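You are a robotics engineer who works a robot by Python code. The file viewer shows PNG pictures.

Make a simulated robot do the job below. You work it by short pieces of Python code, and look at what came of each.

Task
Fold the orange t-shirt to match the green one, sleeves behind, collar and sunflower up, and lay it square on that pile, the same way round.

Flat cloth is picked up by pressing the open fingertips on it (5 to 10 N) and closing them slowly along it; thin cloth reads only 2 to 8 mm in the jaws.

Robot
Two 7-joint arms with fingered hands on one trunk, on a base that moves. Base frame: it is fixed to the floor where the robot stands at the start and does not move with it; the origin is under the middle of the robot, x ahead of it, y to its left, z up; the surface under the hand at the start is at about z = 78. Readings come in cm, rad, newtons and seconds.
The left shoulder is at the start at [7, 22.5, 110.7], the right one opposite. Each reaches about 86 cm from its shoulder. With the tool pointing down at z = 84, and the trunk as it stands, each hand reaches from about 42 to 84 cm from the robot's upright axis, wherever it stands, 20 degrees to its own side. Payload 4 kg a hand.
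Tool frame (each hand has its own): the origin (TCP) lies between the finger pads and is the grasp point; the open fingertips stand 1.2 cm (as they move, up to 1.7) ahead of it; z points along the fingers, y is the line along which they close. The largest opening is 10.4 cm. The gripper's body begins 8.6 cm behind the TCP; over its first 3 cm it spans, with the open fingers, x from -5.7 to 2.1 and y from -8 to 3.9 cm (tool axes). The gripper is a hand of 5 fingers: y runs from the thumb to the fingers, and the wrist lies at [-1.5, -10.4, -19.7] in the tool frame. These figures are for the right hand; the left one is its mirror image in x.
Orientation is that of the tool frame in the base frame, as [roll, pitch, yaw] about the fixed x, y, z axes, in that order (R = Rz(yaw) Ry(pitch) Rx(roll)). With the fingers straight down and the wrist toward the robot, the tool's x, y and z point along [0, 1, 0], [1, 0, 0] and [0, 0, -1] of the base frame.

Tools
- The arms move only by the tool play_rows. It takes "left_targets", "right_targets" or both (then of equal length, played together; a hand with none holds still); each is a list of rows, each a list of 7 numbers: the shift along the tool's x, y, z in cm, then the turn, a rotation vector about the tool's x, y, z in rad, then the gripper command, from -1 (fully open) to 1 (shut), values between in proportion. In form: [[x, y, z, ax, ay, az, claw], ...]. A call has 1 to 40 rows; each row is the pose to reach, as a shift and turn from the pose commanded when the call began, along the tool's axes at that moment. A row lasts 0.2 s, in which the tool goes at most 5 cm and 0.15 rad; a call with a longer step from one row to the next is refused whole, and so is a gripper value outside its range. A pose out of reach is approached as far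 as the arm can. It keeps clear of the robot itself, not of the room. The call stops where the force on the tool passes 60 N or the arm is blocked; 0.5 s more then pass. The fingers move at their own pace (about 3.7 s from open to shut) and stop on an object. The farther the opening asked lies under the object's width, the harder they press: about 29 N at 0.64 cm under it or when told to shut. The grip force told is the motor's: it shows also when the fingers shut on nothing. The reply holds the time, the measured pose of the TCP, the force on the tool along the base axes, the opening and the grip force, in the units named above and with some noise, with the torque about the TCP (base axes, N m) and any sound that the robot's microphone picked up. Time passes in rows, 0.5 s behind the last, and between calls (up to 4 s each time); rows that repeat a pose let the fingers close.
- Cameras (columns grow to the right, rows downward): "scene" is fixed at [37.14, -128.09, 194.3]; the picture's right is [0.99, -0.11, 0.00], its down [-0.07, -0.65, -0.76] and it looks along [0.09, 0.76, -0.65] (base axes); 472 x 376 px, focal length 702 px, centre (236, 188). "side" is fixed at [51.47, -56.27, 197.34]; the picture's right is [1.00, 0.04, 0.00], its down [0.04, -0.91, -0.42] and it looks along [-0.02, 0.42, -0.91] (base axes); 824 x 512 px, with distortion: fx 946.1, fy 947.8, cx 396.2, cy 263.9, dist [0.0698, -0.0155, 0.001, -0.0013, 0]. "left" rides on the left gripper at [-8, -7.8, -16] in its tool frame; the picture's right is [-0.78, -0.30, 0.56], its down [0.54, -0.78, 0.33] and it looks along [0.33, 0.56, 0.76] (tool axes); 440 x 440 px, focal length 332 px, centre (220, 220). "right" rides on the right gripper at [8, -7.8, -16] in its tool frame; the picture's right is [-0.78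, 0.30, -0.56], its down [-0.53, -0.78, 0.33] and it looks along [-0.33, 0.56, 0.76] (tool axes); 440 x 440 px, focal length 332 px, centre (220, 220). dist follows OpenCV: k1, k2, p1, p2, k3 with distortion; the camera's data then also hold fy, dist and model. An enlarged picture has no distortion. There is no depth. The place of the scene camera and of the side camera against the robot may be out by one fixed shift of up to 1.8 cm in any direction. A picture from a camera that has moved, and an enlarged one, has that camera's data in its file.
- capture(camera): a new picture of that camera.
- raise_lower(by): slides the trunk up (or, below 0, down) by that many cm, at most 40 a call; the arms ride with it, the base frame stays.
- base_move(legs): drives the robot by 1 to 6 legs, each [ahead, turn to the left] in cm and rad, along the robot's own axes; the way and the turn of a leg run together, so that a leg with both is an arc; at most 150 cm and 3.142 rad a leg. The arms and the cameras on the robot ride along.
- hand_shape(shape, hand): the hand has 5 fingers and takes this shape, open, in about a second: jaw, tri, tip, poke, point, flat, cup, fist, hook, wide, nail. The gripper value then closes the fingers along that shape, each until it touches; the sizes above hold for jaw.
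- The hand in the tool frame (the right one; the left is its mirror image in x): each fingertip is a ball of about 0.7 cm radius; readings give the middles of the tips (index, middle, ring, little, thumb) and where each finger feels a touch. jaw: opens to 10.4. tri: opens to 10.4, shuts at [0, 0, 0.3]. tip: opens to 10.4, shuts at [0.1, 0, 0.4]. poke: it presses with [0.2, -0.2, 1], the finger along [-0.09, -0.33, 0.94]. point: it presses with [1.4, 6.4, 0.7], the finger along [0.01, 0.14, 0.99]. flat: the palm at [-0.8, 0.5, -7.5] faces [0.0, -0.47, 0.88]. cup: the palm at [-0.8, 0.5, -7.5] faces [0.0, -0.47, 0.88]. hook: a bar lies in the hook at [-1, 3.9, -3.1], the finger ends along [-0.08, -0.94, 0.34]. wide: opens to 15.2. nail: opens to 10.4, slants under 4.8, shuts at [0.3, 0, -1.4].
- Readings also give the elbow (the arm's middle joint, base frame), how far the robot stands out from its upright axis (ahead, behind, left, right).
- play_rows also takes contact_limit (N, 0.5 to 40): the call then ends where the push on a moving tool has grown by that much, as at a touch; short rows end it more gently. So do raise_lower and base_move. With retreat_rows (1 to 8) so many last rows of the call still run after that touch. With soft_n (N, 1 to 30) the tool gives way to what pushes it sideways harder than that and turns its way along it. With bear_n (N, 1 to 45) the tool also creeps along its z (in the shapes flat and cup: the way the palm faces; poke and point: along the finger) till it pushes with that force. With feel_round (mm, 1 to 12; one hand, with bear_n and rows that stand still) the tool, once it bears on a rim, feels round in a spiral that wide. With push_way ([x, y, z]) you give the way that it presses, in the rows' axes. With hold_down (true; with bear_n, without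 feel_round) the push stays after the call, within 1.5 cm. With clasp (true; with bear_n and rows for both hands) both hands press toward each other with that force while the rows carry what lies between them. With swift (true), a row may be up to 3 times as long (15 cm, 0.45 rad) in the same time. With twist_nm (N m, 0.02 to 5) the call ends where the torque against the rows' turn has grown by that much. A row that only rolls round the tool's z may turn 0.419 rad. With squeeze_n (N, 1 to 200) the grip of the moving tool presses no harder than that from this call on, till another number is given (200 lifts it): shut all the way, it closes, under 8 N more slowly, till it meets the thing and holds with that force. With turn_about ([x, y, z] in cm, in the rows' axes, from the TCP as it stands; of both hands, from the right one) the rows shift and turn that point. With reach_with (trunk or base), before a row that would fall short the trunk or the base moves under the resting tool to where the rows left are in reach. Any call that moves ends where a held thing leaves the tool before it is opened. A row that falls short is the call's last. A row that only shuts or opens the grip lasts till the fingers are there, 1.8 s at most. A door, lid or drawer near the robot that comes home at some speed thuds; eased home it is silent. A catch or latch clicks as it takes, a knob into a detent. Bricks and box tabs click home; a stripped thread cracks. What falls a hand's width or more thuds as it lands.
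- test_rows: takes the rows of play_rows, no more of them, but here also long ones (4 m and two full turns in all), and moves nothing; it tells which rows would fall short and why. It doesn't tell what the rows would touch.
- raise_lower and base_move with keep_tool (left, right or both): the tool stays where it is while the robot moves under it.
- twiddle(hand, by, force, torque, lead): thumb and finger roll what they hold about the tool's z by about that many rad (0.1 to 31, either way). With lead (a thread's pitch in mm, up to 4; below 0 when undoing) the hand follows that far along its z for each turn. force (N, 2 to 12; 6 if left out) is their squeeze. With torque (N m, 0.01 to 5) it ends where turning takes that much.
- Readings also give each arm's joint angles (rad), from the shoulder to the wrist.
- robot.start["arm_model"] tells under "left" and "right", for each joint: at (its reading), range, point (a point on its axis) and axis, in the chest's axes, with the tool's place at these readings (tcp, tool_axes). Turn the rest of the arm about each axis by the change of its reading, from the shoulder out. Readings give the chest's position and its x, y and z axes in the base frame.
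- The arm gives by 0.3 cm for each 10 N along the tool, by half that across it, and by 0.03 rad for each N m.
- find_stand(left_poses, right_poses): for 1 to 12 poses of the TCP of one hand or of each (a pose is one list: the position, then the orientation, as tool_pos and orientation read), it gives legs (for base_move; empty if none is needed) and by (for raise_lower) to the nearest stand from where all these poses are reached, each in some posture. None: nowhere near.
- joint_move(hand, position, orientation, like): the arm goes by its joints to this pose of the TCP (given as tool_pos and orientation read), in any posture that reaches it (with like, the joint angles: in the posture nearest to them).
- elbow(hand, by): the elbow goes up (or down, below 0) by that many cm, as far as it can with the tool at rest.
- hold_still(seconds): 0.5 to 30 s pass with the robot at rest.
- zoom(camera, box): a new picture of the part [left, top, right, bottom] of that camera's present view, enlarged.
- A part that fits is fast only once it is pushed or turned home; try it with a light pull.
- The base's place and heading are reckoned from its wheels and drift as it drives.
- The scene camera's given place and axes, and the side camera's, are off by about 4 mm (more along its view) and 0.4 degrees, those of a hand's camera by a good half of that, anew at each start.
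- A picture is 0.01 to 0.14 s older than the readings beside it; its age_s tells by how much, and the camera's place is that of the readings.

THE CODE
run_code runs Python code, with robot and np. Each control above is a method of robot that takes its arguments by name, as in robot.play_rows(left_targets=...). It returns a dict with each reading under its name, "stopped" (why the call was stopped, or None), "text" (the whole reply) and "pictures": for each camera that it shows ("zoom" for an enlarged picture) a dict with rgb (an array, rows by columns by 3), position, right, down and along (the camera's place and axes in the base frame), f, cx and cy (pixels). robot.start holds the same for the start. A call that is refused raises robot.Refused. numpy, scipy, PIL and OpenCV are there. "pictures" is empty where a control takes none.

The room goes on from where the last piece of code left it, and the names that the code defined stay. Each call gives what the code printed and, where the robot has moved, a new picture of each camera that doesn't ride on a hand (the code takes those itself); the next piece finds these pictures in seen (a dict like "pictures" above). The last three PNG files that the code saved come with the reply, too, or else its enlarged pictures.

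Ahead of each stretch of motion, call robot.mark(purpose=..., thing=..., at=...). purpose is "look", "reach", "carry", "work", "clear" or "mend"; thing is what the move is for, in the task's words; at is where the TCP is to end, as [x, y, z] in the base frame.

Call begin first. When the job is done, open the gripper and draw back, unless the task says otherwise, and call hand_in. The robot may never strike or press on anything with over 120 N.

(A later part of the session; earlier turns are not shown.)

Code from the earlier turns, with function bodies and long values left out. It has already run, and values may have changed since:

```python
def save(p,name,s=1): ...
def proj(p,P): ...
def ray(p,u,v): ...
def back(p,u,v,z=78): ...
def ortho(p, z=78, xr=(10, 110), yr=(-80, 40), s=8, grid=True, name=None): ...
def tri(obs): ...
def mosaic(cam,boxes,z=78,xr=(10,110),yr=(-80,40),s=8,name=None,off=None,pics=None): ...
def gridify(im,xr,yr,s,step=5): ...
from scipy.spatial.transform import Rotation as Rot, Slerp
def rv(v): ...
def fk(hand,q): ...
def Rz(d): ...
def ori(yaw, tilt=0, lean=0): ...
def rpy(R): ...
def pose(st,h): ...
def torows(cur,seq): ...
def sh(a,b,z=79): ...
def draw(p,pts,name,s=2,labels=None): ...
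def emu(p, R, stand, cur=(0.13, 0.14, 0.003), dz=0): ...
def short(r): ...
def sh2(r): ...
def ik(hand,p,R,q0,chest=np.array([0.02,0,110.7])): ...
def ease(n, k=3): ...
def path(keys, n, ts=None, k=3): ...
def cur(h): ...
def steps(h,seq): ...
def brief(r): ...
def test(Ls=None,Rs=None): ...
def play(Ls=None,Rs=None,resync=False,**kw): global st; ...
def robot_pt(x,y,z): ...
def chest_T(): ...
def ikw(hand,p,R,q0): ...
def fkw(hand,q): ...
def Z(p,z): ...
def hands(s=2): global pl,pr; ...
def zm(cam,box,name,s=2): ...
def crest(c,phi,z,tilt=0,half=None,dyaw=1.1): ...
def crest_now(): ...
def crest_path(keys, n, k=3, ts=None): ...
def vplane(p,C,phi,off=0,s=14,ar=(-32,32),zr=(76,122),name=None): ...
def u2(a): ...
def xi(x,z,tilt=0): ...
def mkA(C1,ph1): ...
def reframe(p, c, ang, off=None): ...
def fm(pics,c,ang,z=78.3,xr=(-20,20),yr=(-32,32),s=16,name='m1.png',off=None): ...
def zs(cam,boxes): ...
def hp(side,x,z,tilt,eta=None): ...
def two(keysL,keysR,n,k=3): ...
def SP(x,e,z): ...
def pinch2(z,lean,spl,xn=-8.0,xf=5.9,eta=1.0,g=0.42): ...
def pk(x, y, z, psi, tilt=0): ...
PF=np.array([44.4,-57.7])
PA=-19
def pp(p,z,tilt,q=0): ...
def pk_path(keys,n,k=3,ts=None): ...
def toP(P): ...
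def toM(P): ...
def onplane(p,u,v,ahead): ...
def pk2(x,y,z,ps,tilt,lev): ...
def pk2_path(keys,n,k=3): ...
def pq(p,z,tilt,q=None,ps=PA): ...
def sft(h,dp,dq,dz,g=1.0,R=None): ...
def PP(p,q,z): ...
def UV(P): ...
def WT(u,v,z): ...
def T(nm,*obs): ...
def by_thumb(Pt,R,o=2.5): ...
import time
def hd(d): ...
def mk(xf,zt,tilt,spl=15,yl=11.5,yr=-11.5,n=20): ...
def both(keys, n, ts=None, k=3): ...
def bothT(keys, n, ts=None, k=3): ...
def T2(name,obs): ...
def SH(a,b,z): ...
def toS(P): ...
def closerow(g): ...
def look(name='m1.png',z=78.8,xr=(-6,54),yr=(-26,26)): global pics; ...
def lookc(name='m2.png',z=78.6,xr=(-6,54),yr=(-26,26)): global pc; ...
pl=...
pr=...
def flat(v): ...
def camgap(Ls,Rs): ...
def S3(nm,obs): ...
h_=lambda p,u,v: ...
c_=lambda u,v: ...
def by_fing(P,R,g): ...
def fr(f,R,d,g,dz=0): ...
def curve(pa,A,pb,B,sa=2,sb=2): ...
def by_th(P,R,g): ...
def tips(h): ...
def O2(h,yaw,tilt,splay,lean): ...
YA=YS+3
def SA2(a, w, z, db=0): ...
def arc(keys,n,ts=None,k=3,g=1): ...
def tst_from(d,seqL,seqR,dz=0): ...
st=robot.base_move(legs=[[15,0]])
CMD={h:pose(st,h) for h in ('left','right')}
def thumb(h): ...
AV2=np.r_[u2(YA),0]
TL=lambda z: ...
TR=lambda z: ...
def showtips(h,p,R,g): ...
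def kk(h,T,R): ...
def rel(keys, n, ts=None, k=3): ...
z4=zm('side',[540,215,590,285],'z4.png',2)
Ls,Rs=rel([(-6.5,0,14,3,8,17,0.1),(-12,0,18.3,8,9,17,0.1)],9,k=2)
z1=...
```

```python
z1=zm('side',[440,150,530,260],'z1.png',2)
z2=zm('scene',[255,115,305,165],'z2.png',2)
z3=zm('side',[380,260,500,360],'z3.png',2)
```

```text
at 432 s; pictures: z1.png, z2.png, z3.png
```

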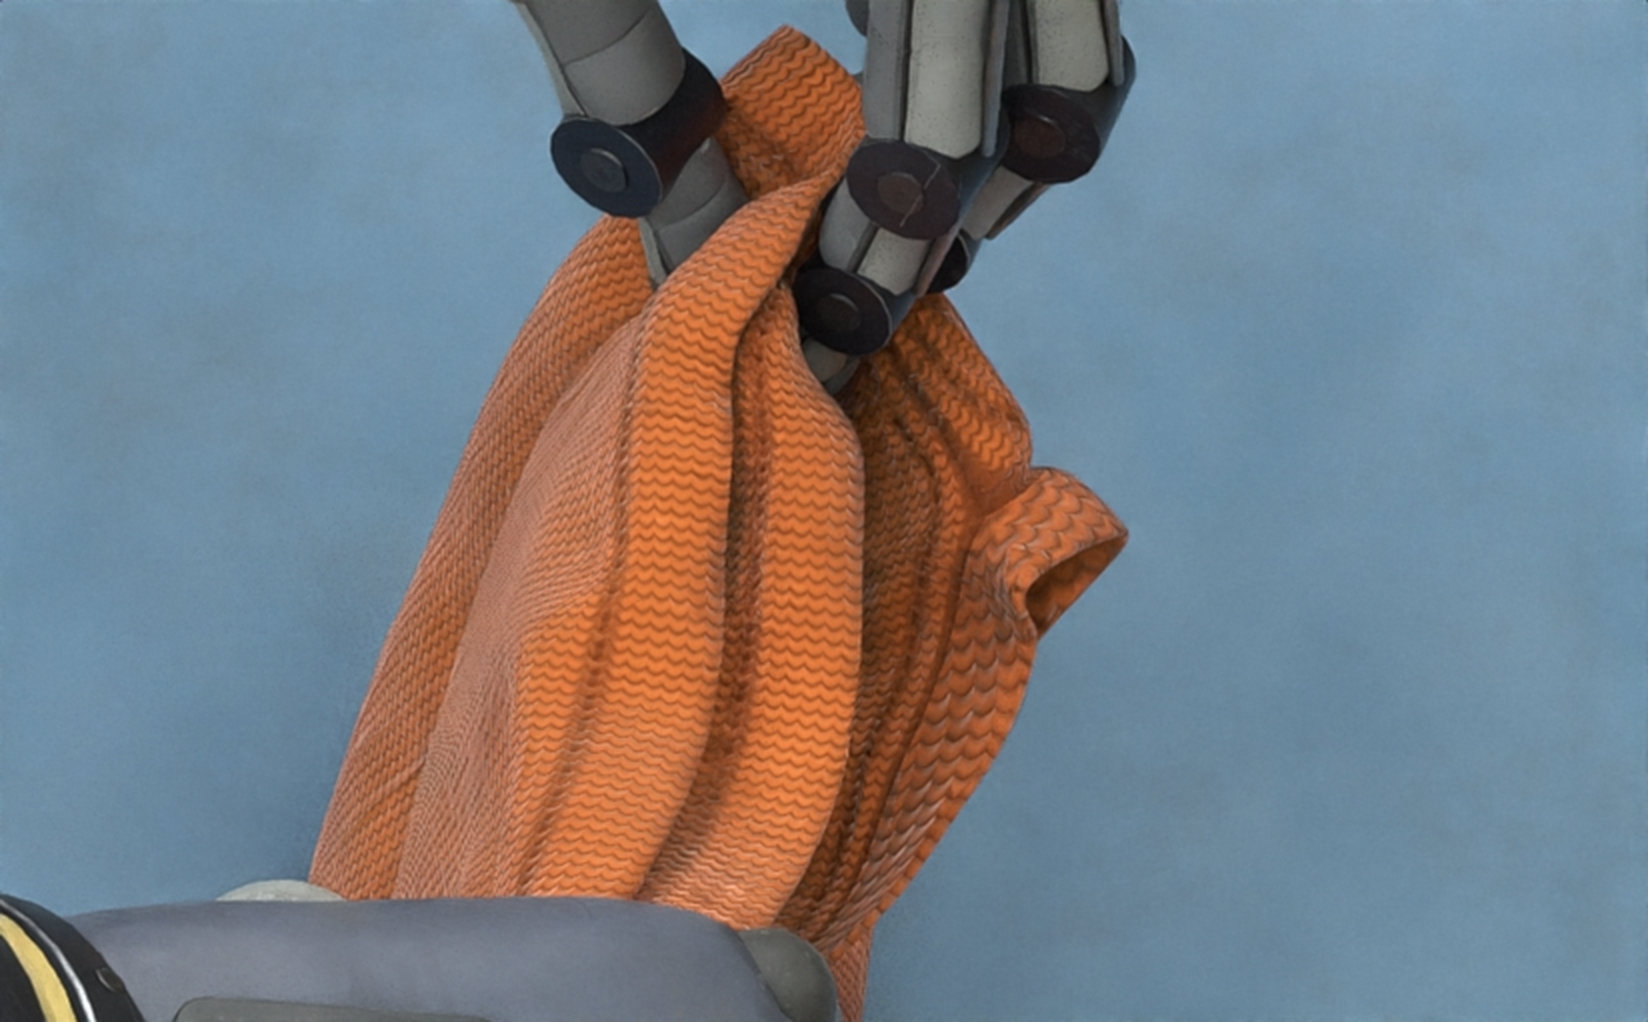

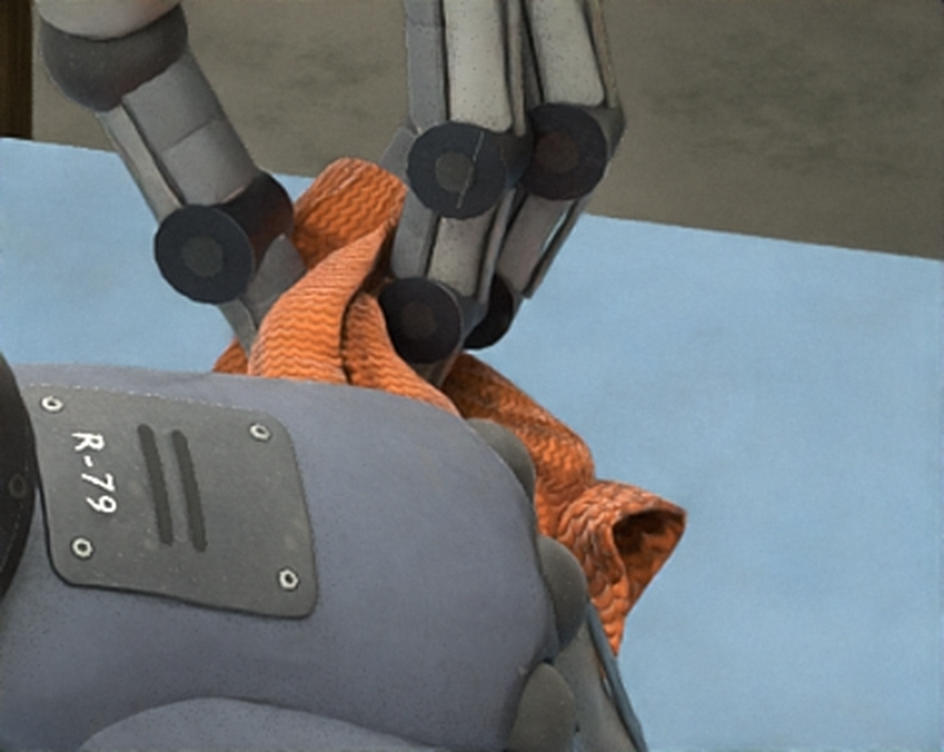

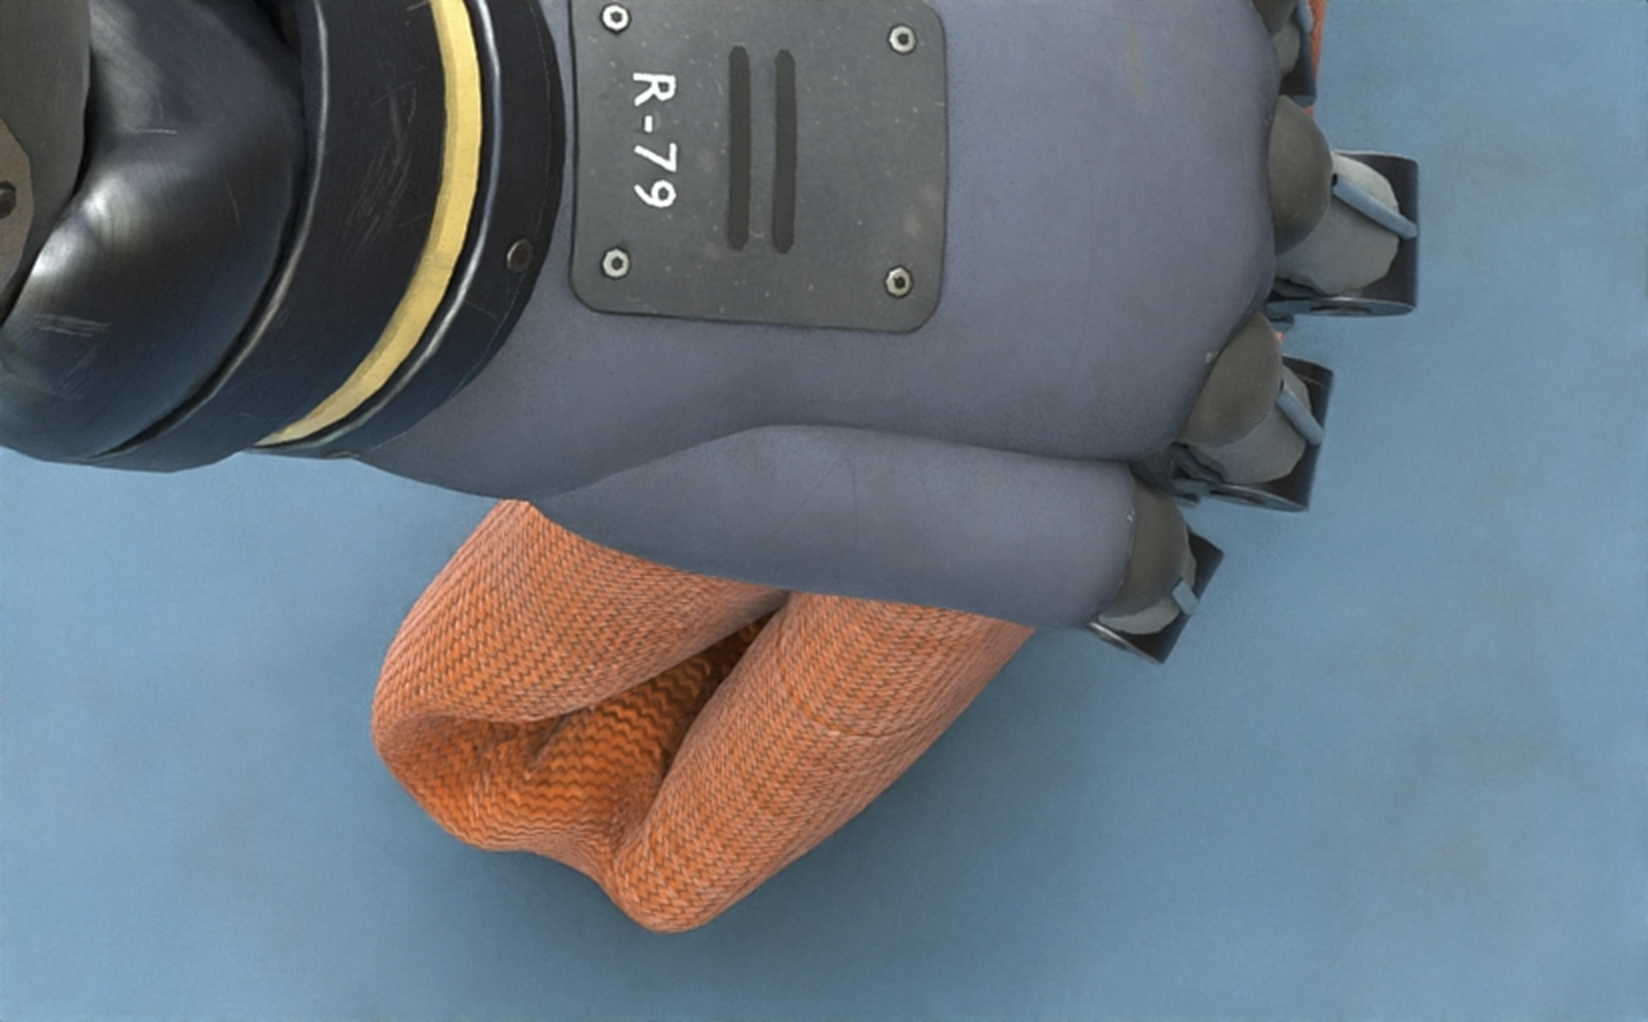

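```python
cur_=tuple(st['robot x, y, heading'])
def lay_or(h,phi):
    # rigid pitch of the hanging grip about the pile's cross axis
    R=O2(h,PA,5,9,17)
    return Rot.from_rotvec(-np.radians(phi)*np.r_[u2(PA+90),0]).as_matrix()@R
LAY=[(-1,110,0),(-0.5,102,0),(-7,100,16),(-13.5,95,33),(-17.5,89,46),(-19.2,84.5,52),(-26,86,52)]
def test_stand(u,v,hd,dz=0):
    S=WT(u,v,0); stand=(S[0],S[1],-20+hd); kw={}
    for h,q in (('left',6.8),('right',-6.2)):
        seq=[(CMD[h][0]+[0,0,12],CMD[h][1],1)]+[(*emu(PP(p,q,z),lay_or(h,phi),stand,cur=cur_,dz=dz),1) for p,z,phi in LAY]
        kw[h+'_targets']=torows(CMD[h],seq)
    return short(robot.test_rows(**kw))
print(UV(np.array(cur_[:2])))
for args in [(4.1,13,-35),(4.1,13,-45),(4.1,13,-55),(10,6,-48),(8,-5,-38),(4,-15,-27),(-3,-39,0),(2,-30,-10)]:
    print(args,test_stand(*args))
```

```text
[ 4.1 13. ]
(4.1, 13, -35) {'left hand would fall short': "row 7, 8 (row 7: the arm would meet the robot's body; short by 2.9 cm and 0.07 rad; no clear posture reaches the last pose from here; it does with the tool turned by [-0.297, 0.0, -0.436] rad about the base axes; with reach_with the robot looks for a place from which the rows are in reach)", 'right hand would fall short': 'row 2, 3, 4 (row 2: the arm is stretched; short by 5.8 cm and 0.087 rad; another posture of the arm reaches the last pose; with reach_with the robot looks for a place from which the rows are in reach)'}
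(4.1, 13, -45) {'right hand would fall short': 'row 2, 3, 4 (row 2: the arm is stretched; short by 8.2 cm and 0.192 rad; another posture of the arm reaches the last pose; with reach_with the robot looks for a place from which the rows are in reach)'}
(4.1, 13, -55) {'right hand would fall short': 'row 2, 3, 4, 5, 7 (row 2: the arm is stretched; short by 11.6 cm and 0.279 rad; another posture of the arm reaches the last pose; with reach_with the robot looks for a place from which the rows are in reach)'}
(10, 6, -48) {'left hand would fall short': "row 6, 7, 8 (row 6: the arm would meet the robot's body; short by 0.8 cm and 0.017 rad; the last pose is in reach with the trunk moved by -45.0 cm; with reach_with the robot looks for a place from which the rows are in reach)", 'right hand would fall short': 'row 2, 3 (row 2: the arm is stretched; short by 2.3 cm and 0.07 rad; another posture of the arm reaches the last pose; with reach_with the robot looks for a place from which the rows are in reach)'}
(8, -5, -38) {'left hand would fall short': "row 6, 7, 8 (row 6: the arm would meet the robot's body; short by 2.3 cm and 0.07 rad; another posture of the arm reaches the last pose; with reach_with the robot looks for a place from which the rows are in reach)"}
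(4, -15, -27) ok
(-3, -39, 0) ok
(2, -30, -10) ok
at 437 s; pictures: scene, side
```

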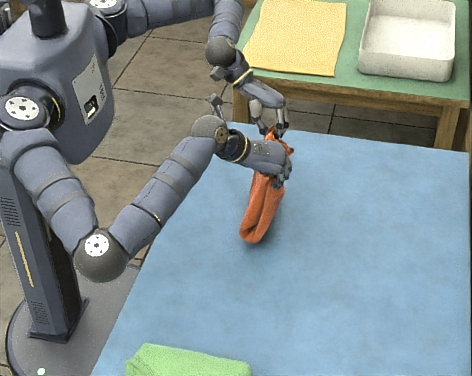

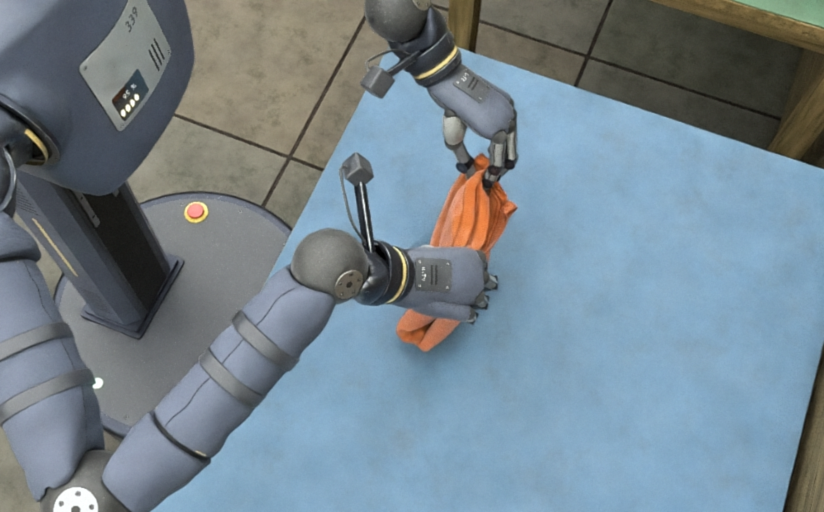

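```python
print(test_stand(-1.3,-25.1,-17))
hd=np.degrees(cur_[2]); yawp=hd+17
c=robot_pt(48,0.5,109)
dl=np.r_[u2(yawp+90),0]*6.5
mid=(CMD['left'][0]+CMD['right'][0])/2
def kk(h,sg):
    p,R=CMD[h]
    return [(p,R,1),(p-2.8*AV2+[0,0,4.5],O2(h,YA+1,8,9,17),1),(c+sg*dl,O2(h,yawp,8,9,17),1)]
Ls=path(kk('left',1),9,ts=[0,.42,1],k=2); Rs=path(kk('right',-1),9,ts=[0,.42,1],k=2)
print(camgap(Ls,Rs),np.linalg.norm(CMD['left'][0]-CMD['right'][0]),toS(c))
okk=test(Ls,Rs)
if okk:
    play(Ls,Rs)
    z2=zm('scene',[200,90,330,250],'z2.png',2)
    z1=zm('side',[390,100,520,320],'z1.png',2)
    hands(2)
```

```text
ok
10.458545957089608 13.25231248194218 [20.5  1.6]
L steps (np.float64(1.81), 0.027)
R steps (np.float64(1.84), 0.027)
ok
left off by [ 0.13  0.14 -0.26]
right off by [ 0.15 -0.01 -0.29]
{'stopped': None, 'time_s': 441.5, 'left_tool_pos': [54.1, 1.63, 108.74], 'left_force': [0.5, -1.2, -0.2], 'left_opening': 0.38, 'left_gripper_force': 13.2, 'right_tool_pos': [53.47, -11.5, 108.71], 'right_force': [-0.1, -0.3, 0.2], 'right_opening': 0.34, 'right_gripper_force': 28.5}
wall 55.8
at 443 s; pictures: scene, side, z1.png, l.png, r.png
```

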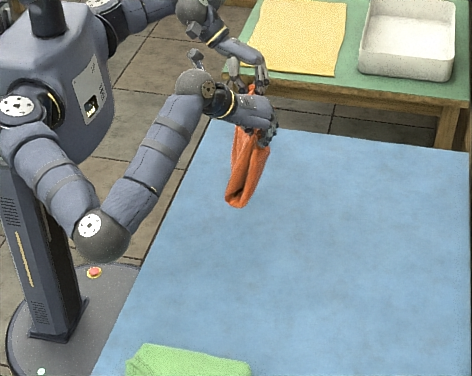

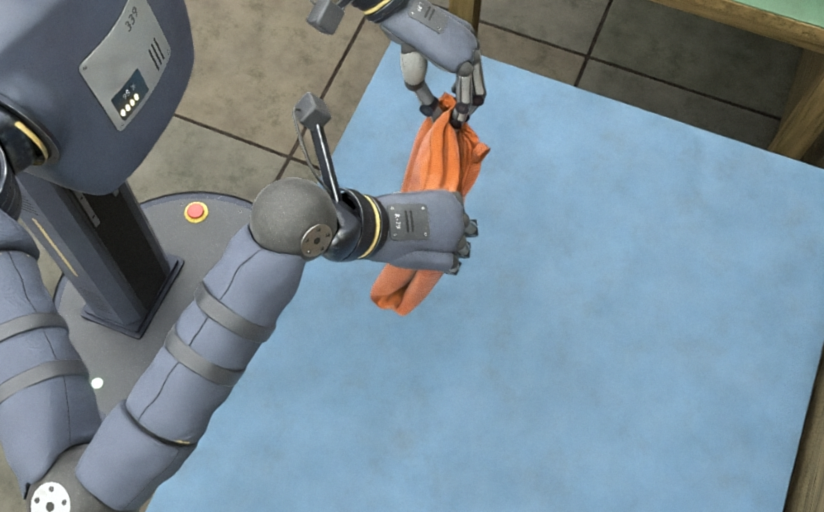

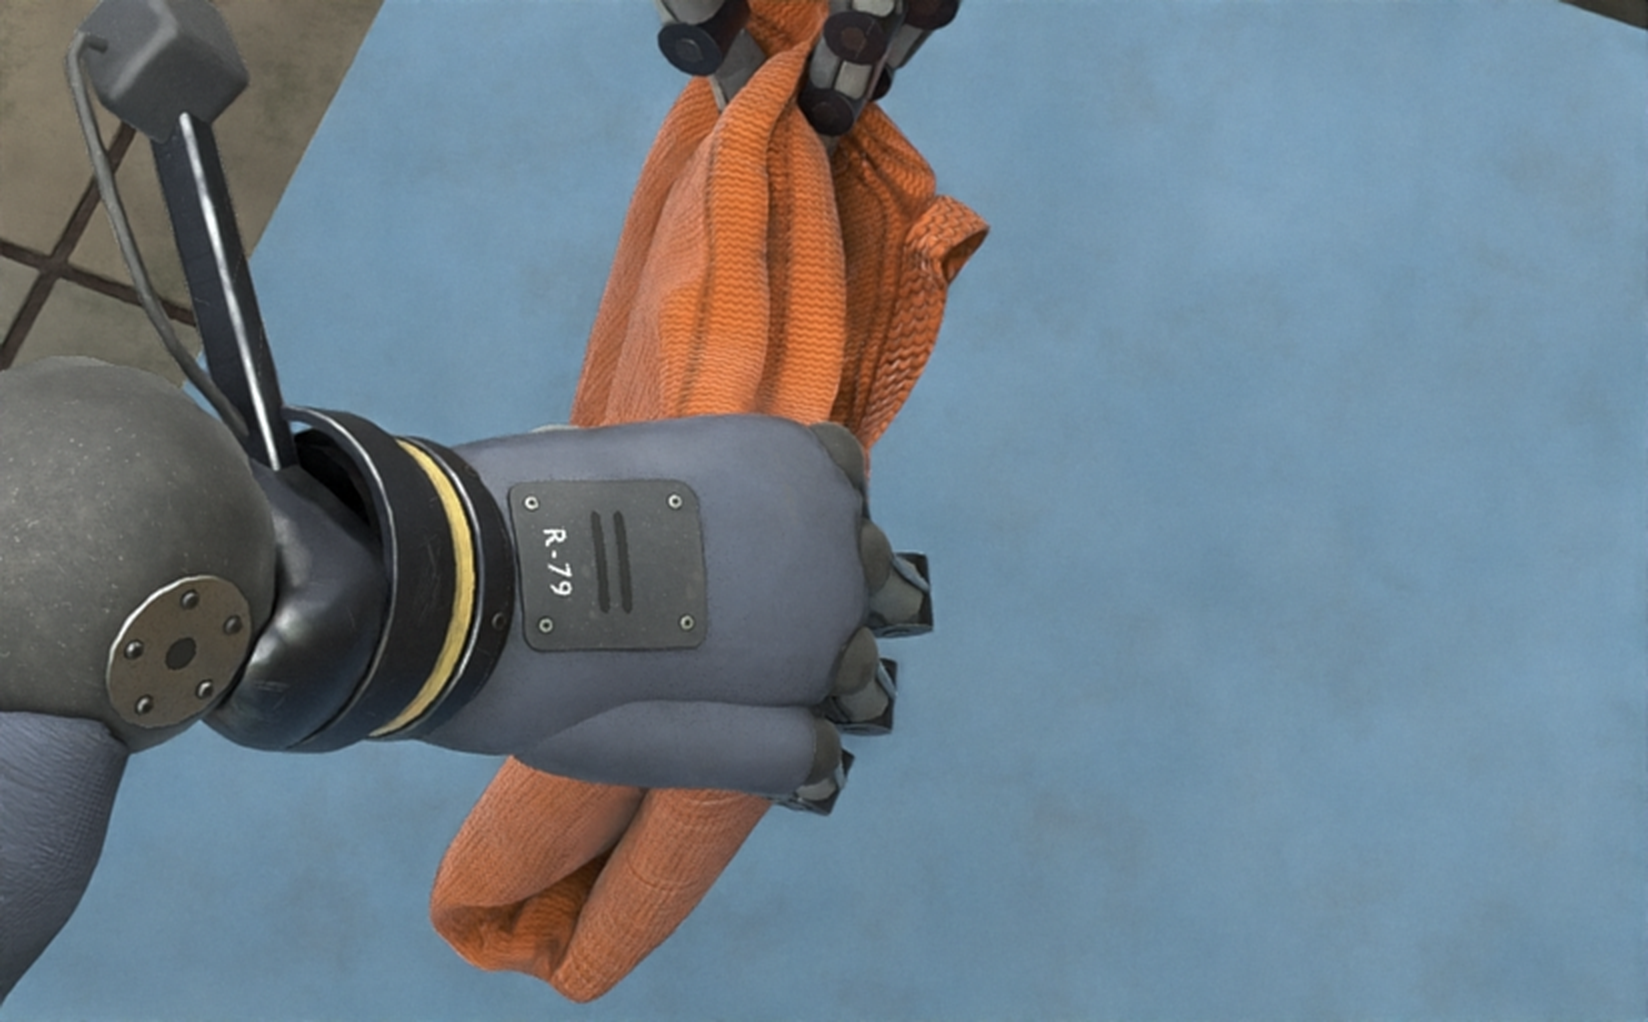

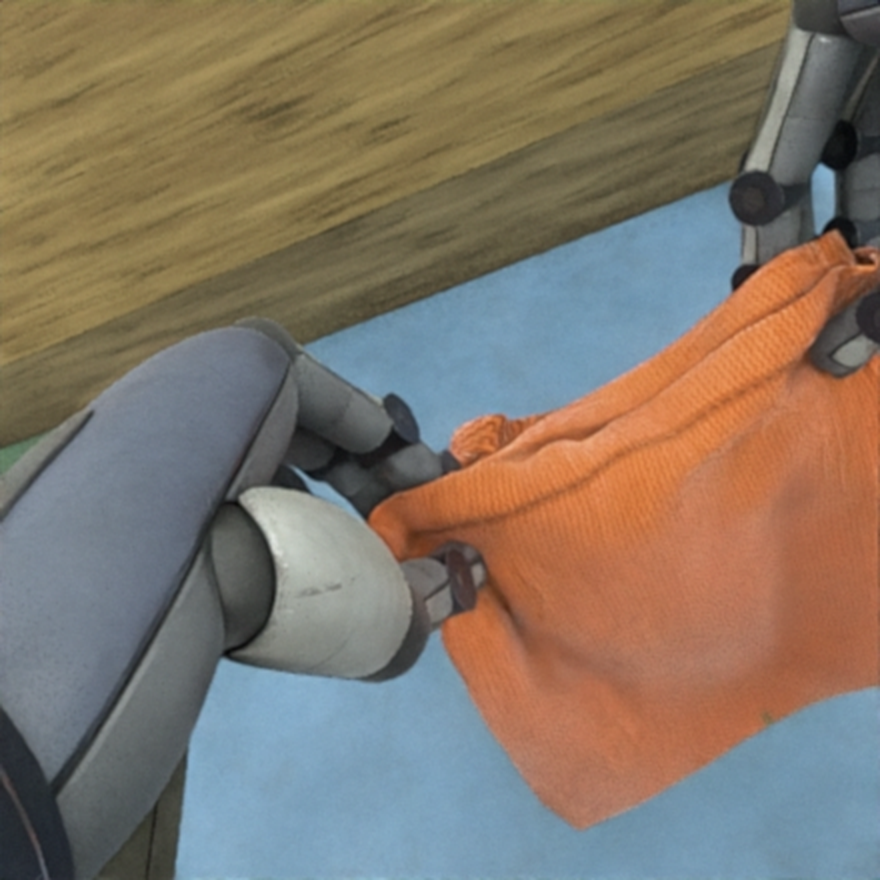

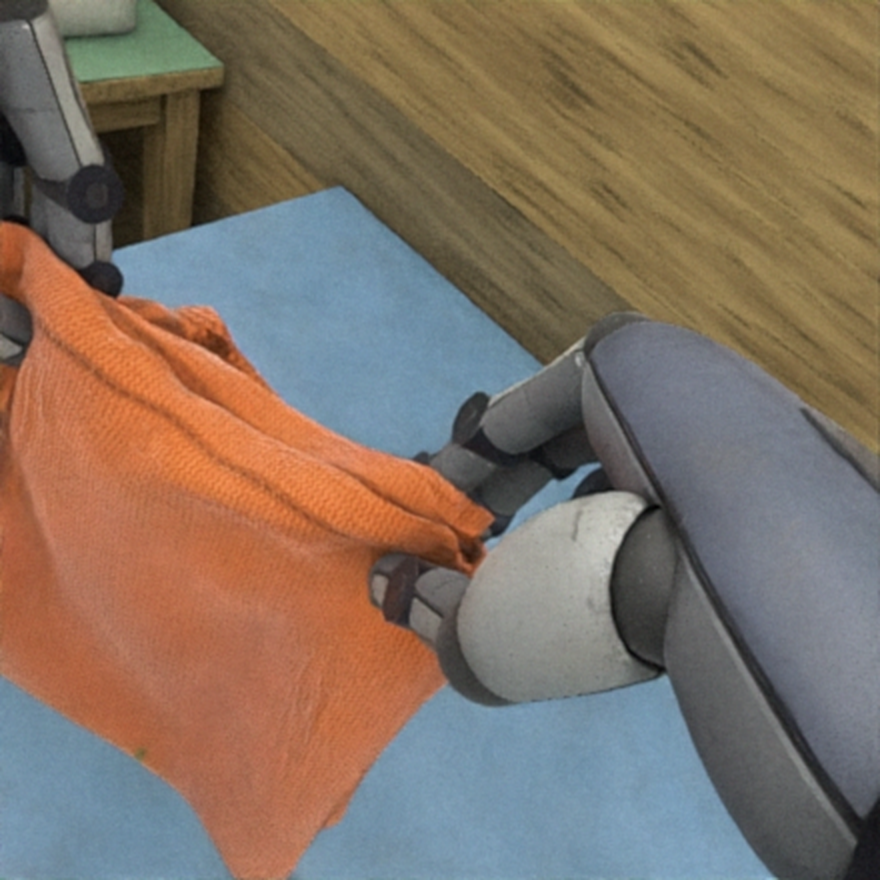

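```python
t=time.time()
st=robot.base_move(legs=[[0,float(np.radians(-98.2))],[38.5,0],[0,float(np.radians(81))]])
CMD={h:pose(st,h) for h in ('left','right')}
brief(st); print(st['robot x, y, heading'],UV(np.array(st['robot x, y, heading'][:2])),{h:toP(CMD[h][0]) for h in CMD},time.time()-t)
hands(2)
sc1=robot.capture(camera='scene')['pictures']['scene']
z3=zm('scene',[100,200,300,376],'z3.png',2)
```

```text
{'stopped': None, 'time_s': 455.4, 'left_tool_pos': [30.07, -46.58, 108.72], 'left_force': [0.4, -0.3, 1.2], 'left_opening': 0.38, 'left_gripper_force': 13.0, 'right_tool_pos': [25.48, -58.86, 108.72], 'right_force': [-0.6, -0.5, -0.3], 'right_opening': 0.27, 'right_gripper_force': 29.4}
[-10.89, -23.58, -0.669] [ -2.2 -25.9] {'left': array([-17.17,   5.85, 108.72]), 'right': array([-17.51,  -7.26, 108.72])} 263.9125645160675
at 456 s; pictures: scene, side, l.png, r.png, z3.png
```

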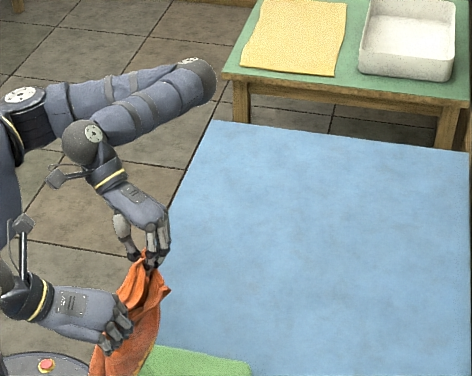

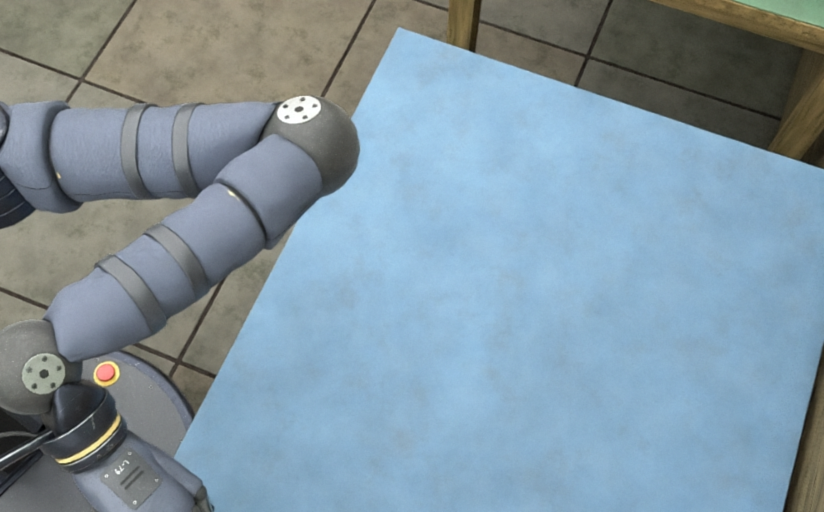

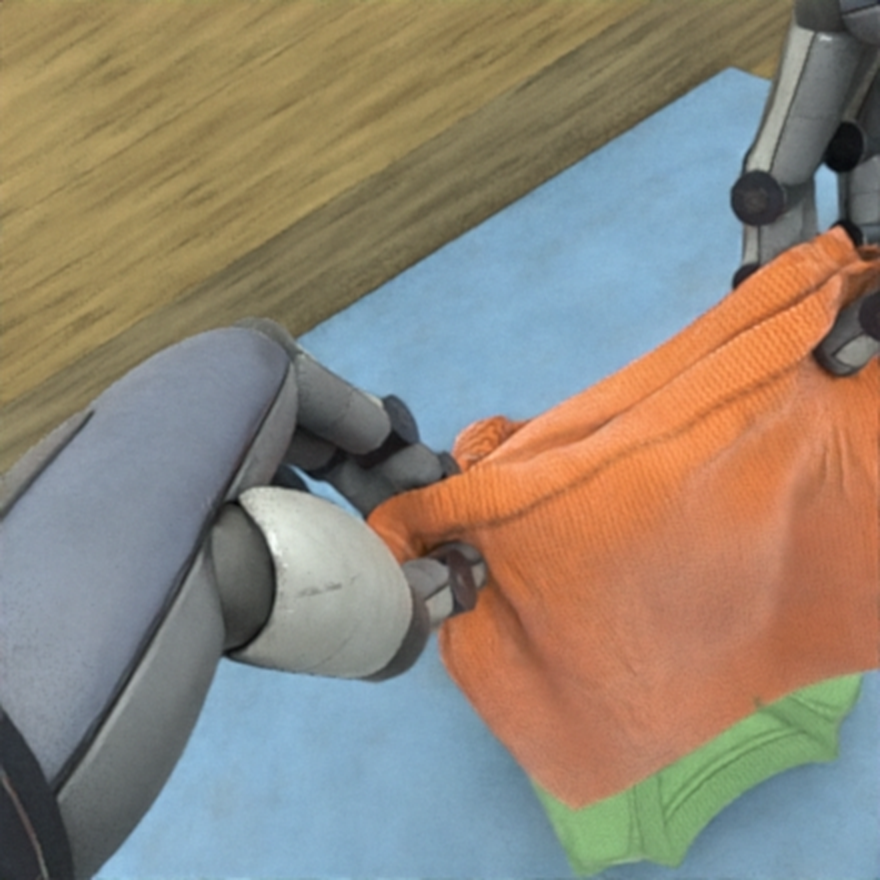

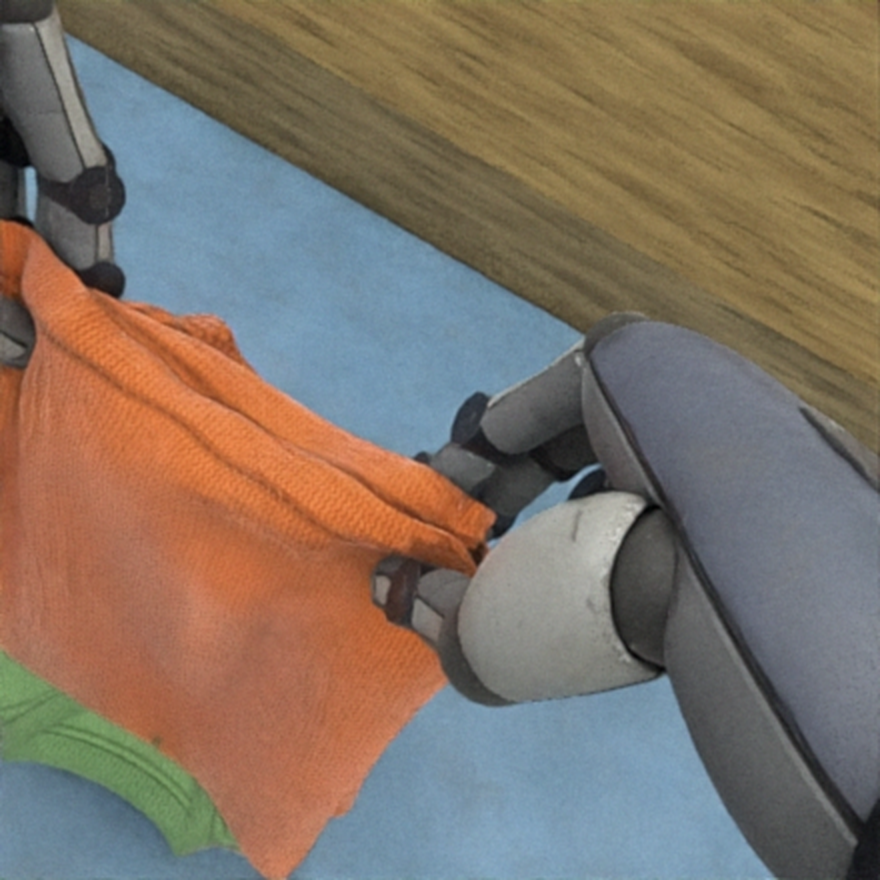

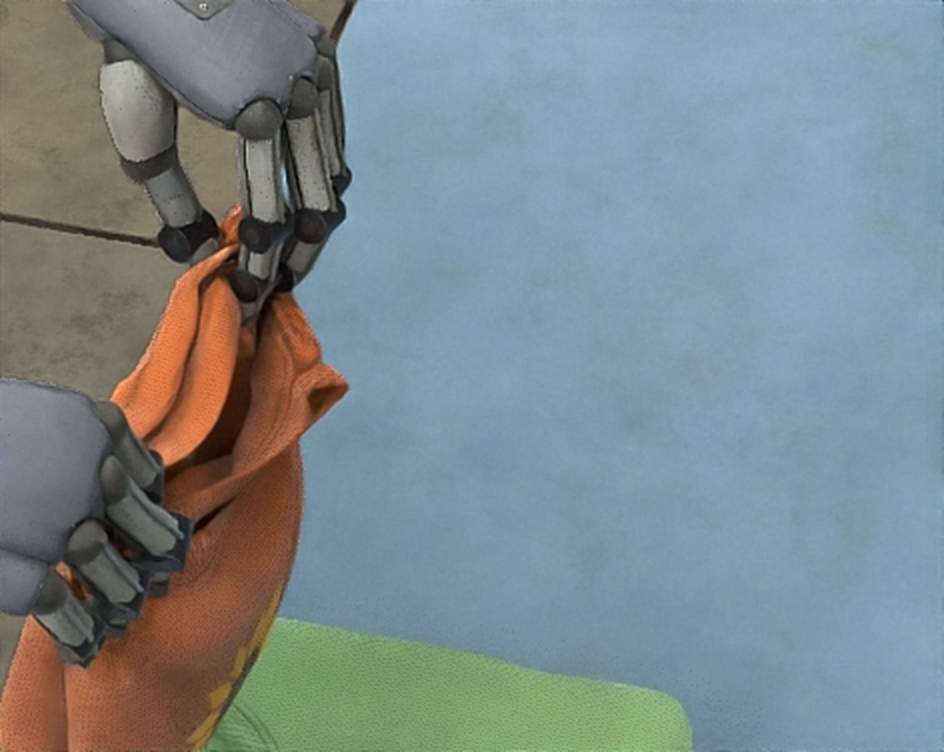

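```python
zl=zm('left',[240,300,440,440],'z1.png',2)
zr=zm('right',[0,290,200,440],'z2.png',2)
fm([pl],PF,PA,z=81,xr=(-30,6),yr=(-18,18),s=22,name='m1.png')
for nm,u,v in [('tipL',680,866),('tipR',836,760),('shL',580,874),('shR',862,677)]: print(nm,toP(back(pl,u/2,v/2,81)),toP(back(pl,u/2,v/2,80.5)))
for nm,u,v in [('tipR',175,855),('tipL',0,760)]: print(nm,toP(back(pr,u/2,v/2,81)))
X,r=tri([h_(pl,836,760),h_(pr,175,855)]); print('tipR',toP(X),r)
X,r=tri([h_(pl,758,702),h_(pr,158,742)]); print('stem',toP(X),r)
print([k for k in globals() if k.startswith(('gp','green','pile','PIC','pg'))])
```

```text
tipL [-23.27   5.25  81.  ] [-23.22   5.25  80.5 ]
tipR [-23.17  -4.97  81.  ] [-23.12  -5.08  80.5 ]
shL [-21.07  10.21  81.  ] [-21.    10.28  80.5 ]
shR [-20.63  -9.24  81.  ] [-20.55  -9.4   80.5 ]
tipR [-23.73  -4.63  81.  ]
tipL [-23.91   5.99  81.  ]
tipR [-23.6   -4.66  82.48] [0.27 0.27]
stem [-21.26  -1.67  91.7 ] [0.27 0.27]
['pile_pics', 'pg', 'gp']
at 456 s; pictures: z1.png, z2.png, m1.png
```

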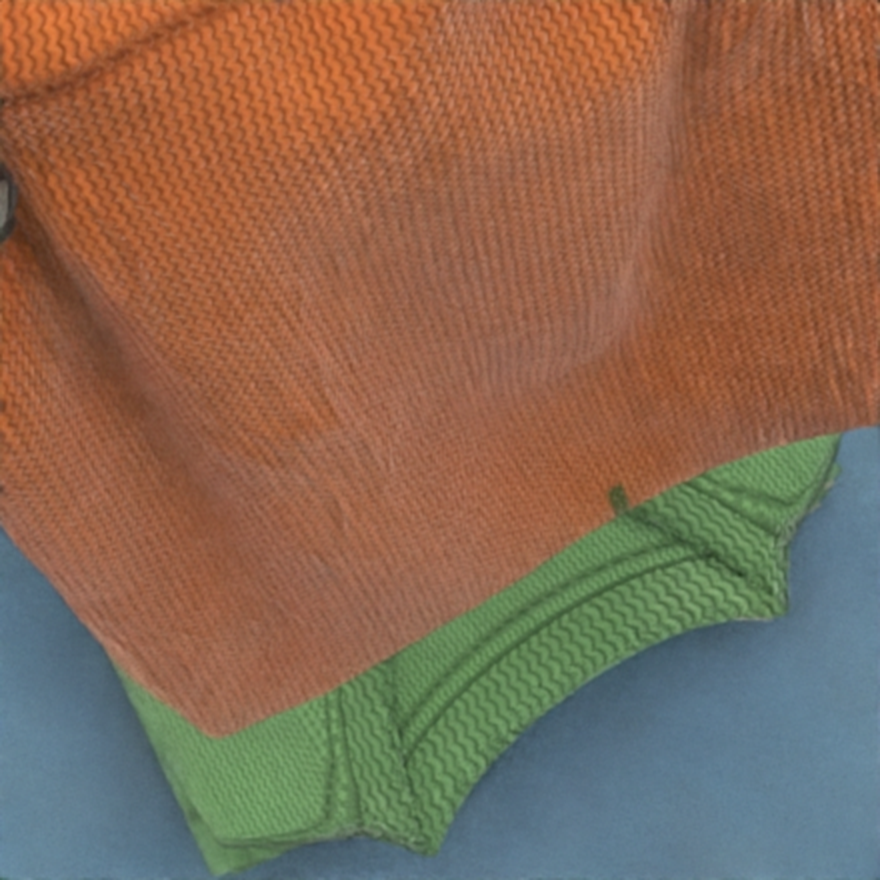

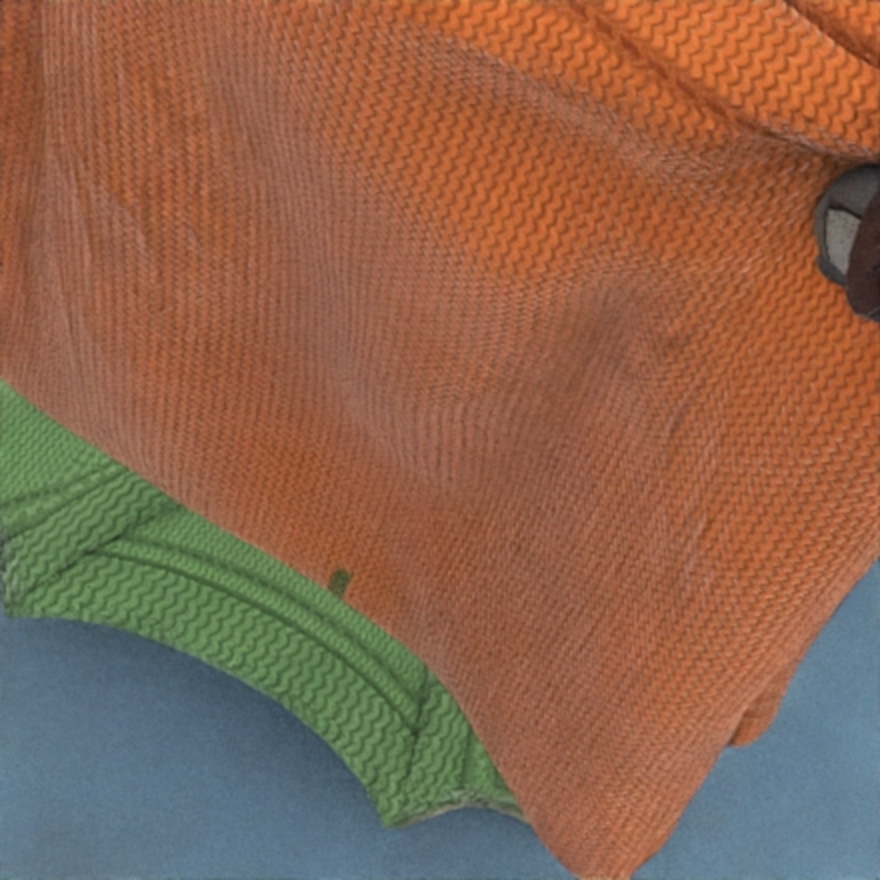

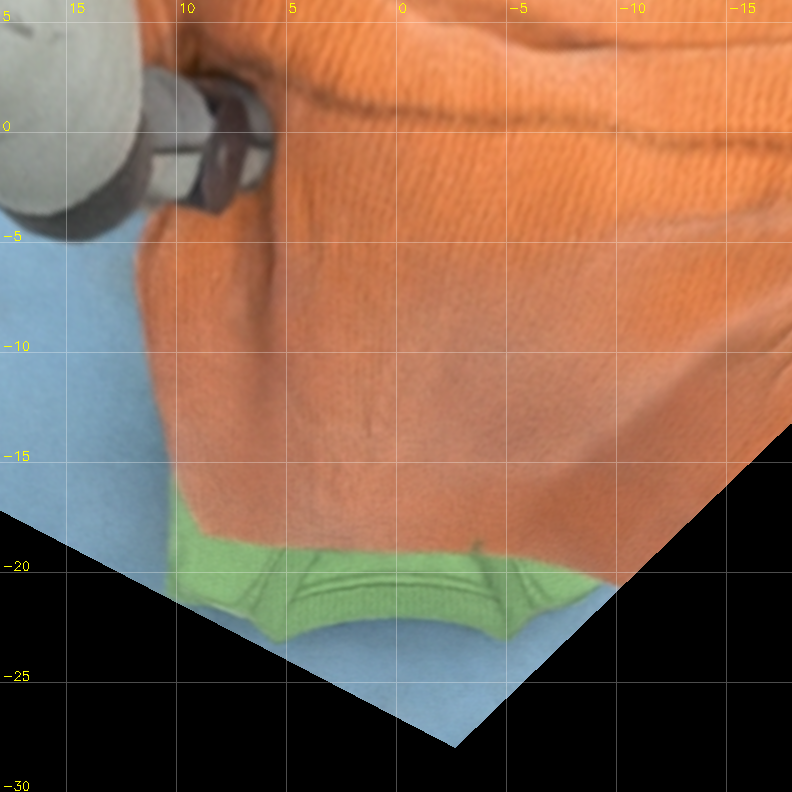

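```python
QC=0.4
def lay(keys,n,ts=None,k=3,w=6.55):
    KL=[(*CMD['left'],1)]+[(PP(p,QC+w,z),lay_or('left',phi),1) for p,z,phi in keys]
    KR=[(*CMD['right'],1)]+[(PP(p,QC-w,z),lay_or('right',phi),1) for p,z,phi in keys]
    if ts is None:
        P=np.array([(a[0]+b[0])/2 for a,b in zip(KL,KR)]); d=np.linalg.norm(np.diff(P,axis=0),axis=1); ts=np.r_[0,np.cumsum(d)]/d.sum()
    return path(KL,n,ts,k),path(KR,n,ts,k)
Ls,Rs=lay([(-7,107.3,4),(1.5,103.3,6)],15,k=5)
print(camgap(Ls,Rs))
if test(Ls,Rs):
    robot.mark(purpose='carry',thing='folded orange t-shirt (lay it on the green one)',at=list(map(float,PP(-18.8,-6.2,84.5))))
    play(Ls,Rs)
    hands(2)
    z3=zm('scene',[130,230,310,376],'z3.png',2)
    print(st['left_elbow'],st['right_elbow'])
```

```text
10.264932172117785
L steps (np.float64(1.98), 0.007)
R steps (np.float64(2.02), 0.007)
ok
{'stopped': None, 'time_s': 459.4, 'left_tool_pos': [48.12, -51.66, 103.23], 'left_force': [-0.2, -0.9, -0.9], 'left_opening': 0.38, 'left_gripper_force': 13.0, 'right_tool_pos': [43.8, -64.03, 103.33], 'right_force': [0.2, -0.1, -0.2], 'right_opening': 0.27, 'right_gripper_force': 29.0}
wall 82.2
[41.6, -8.3, 115.7] [-0.1, -72.2, 109.4]
at 460 s; pictures: scene, side, l.png, r.png, z3.png
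```

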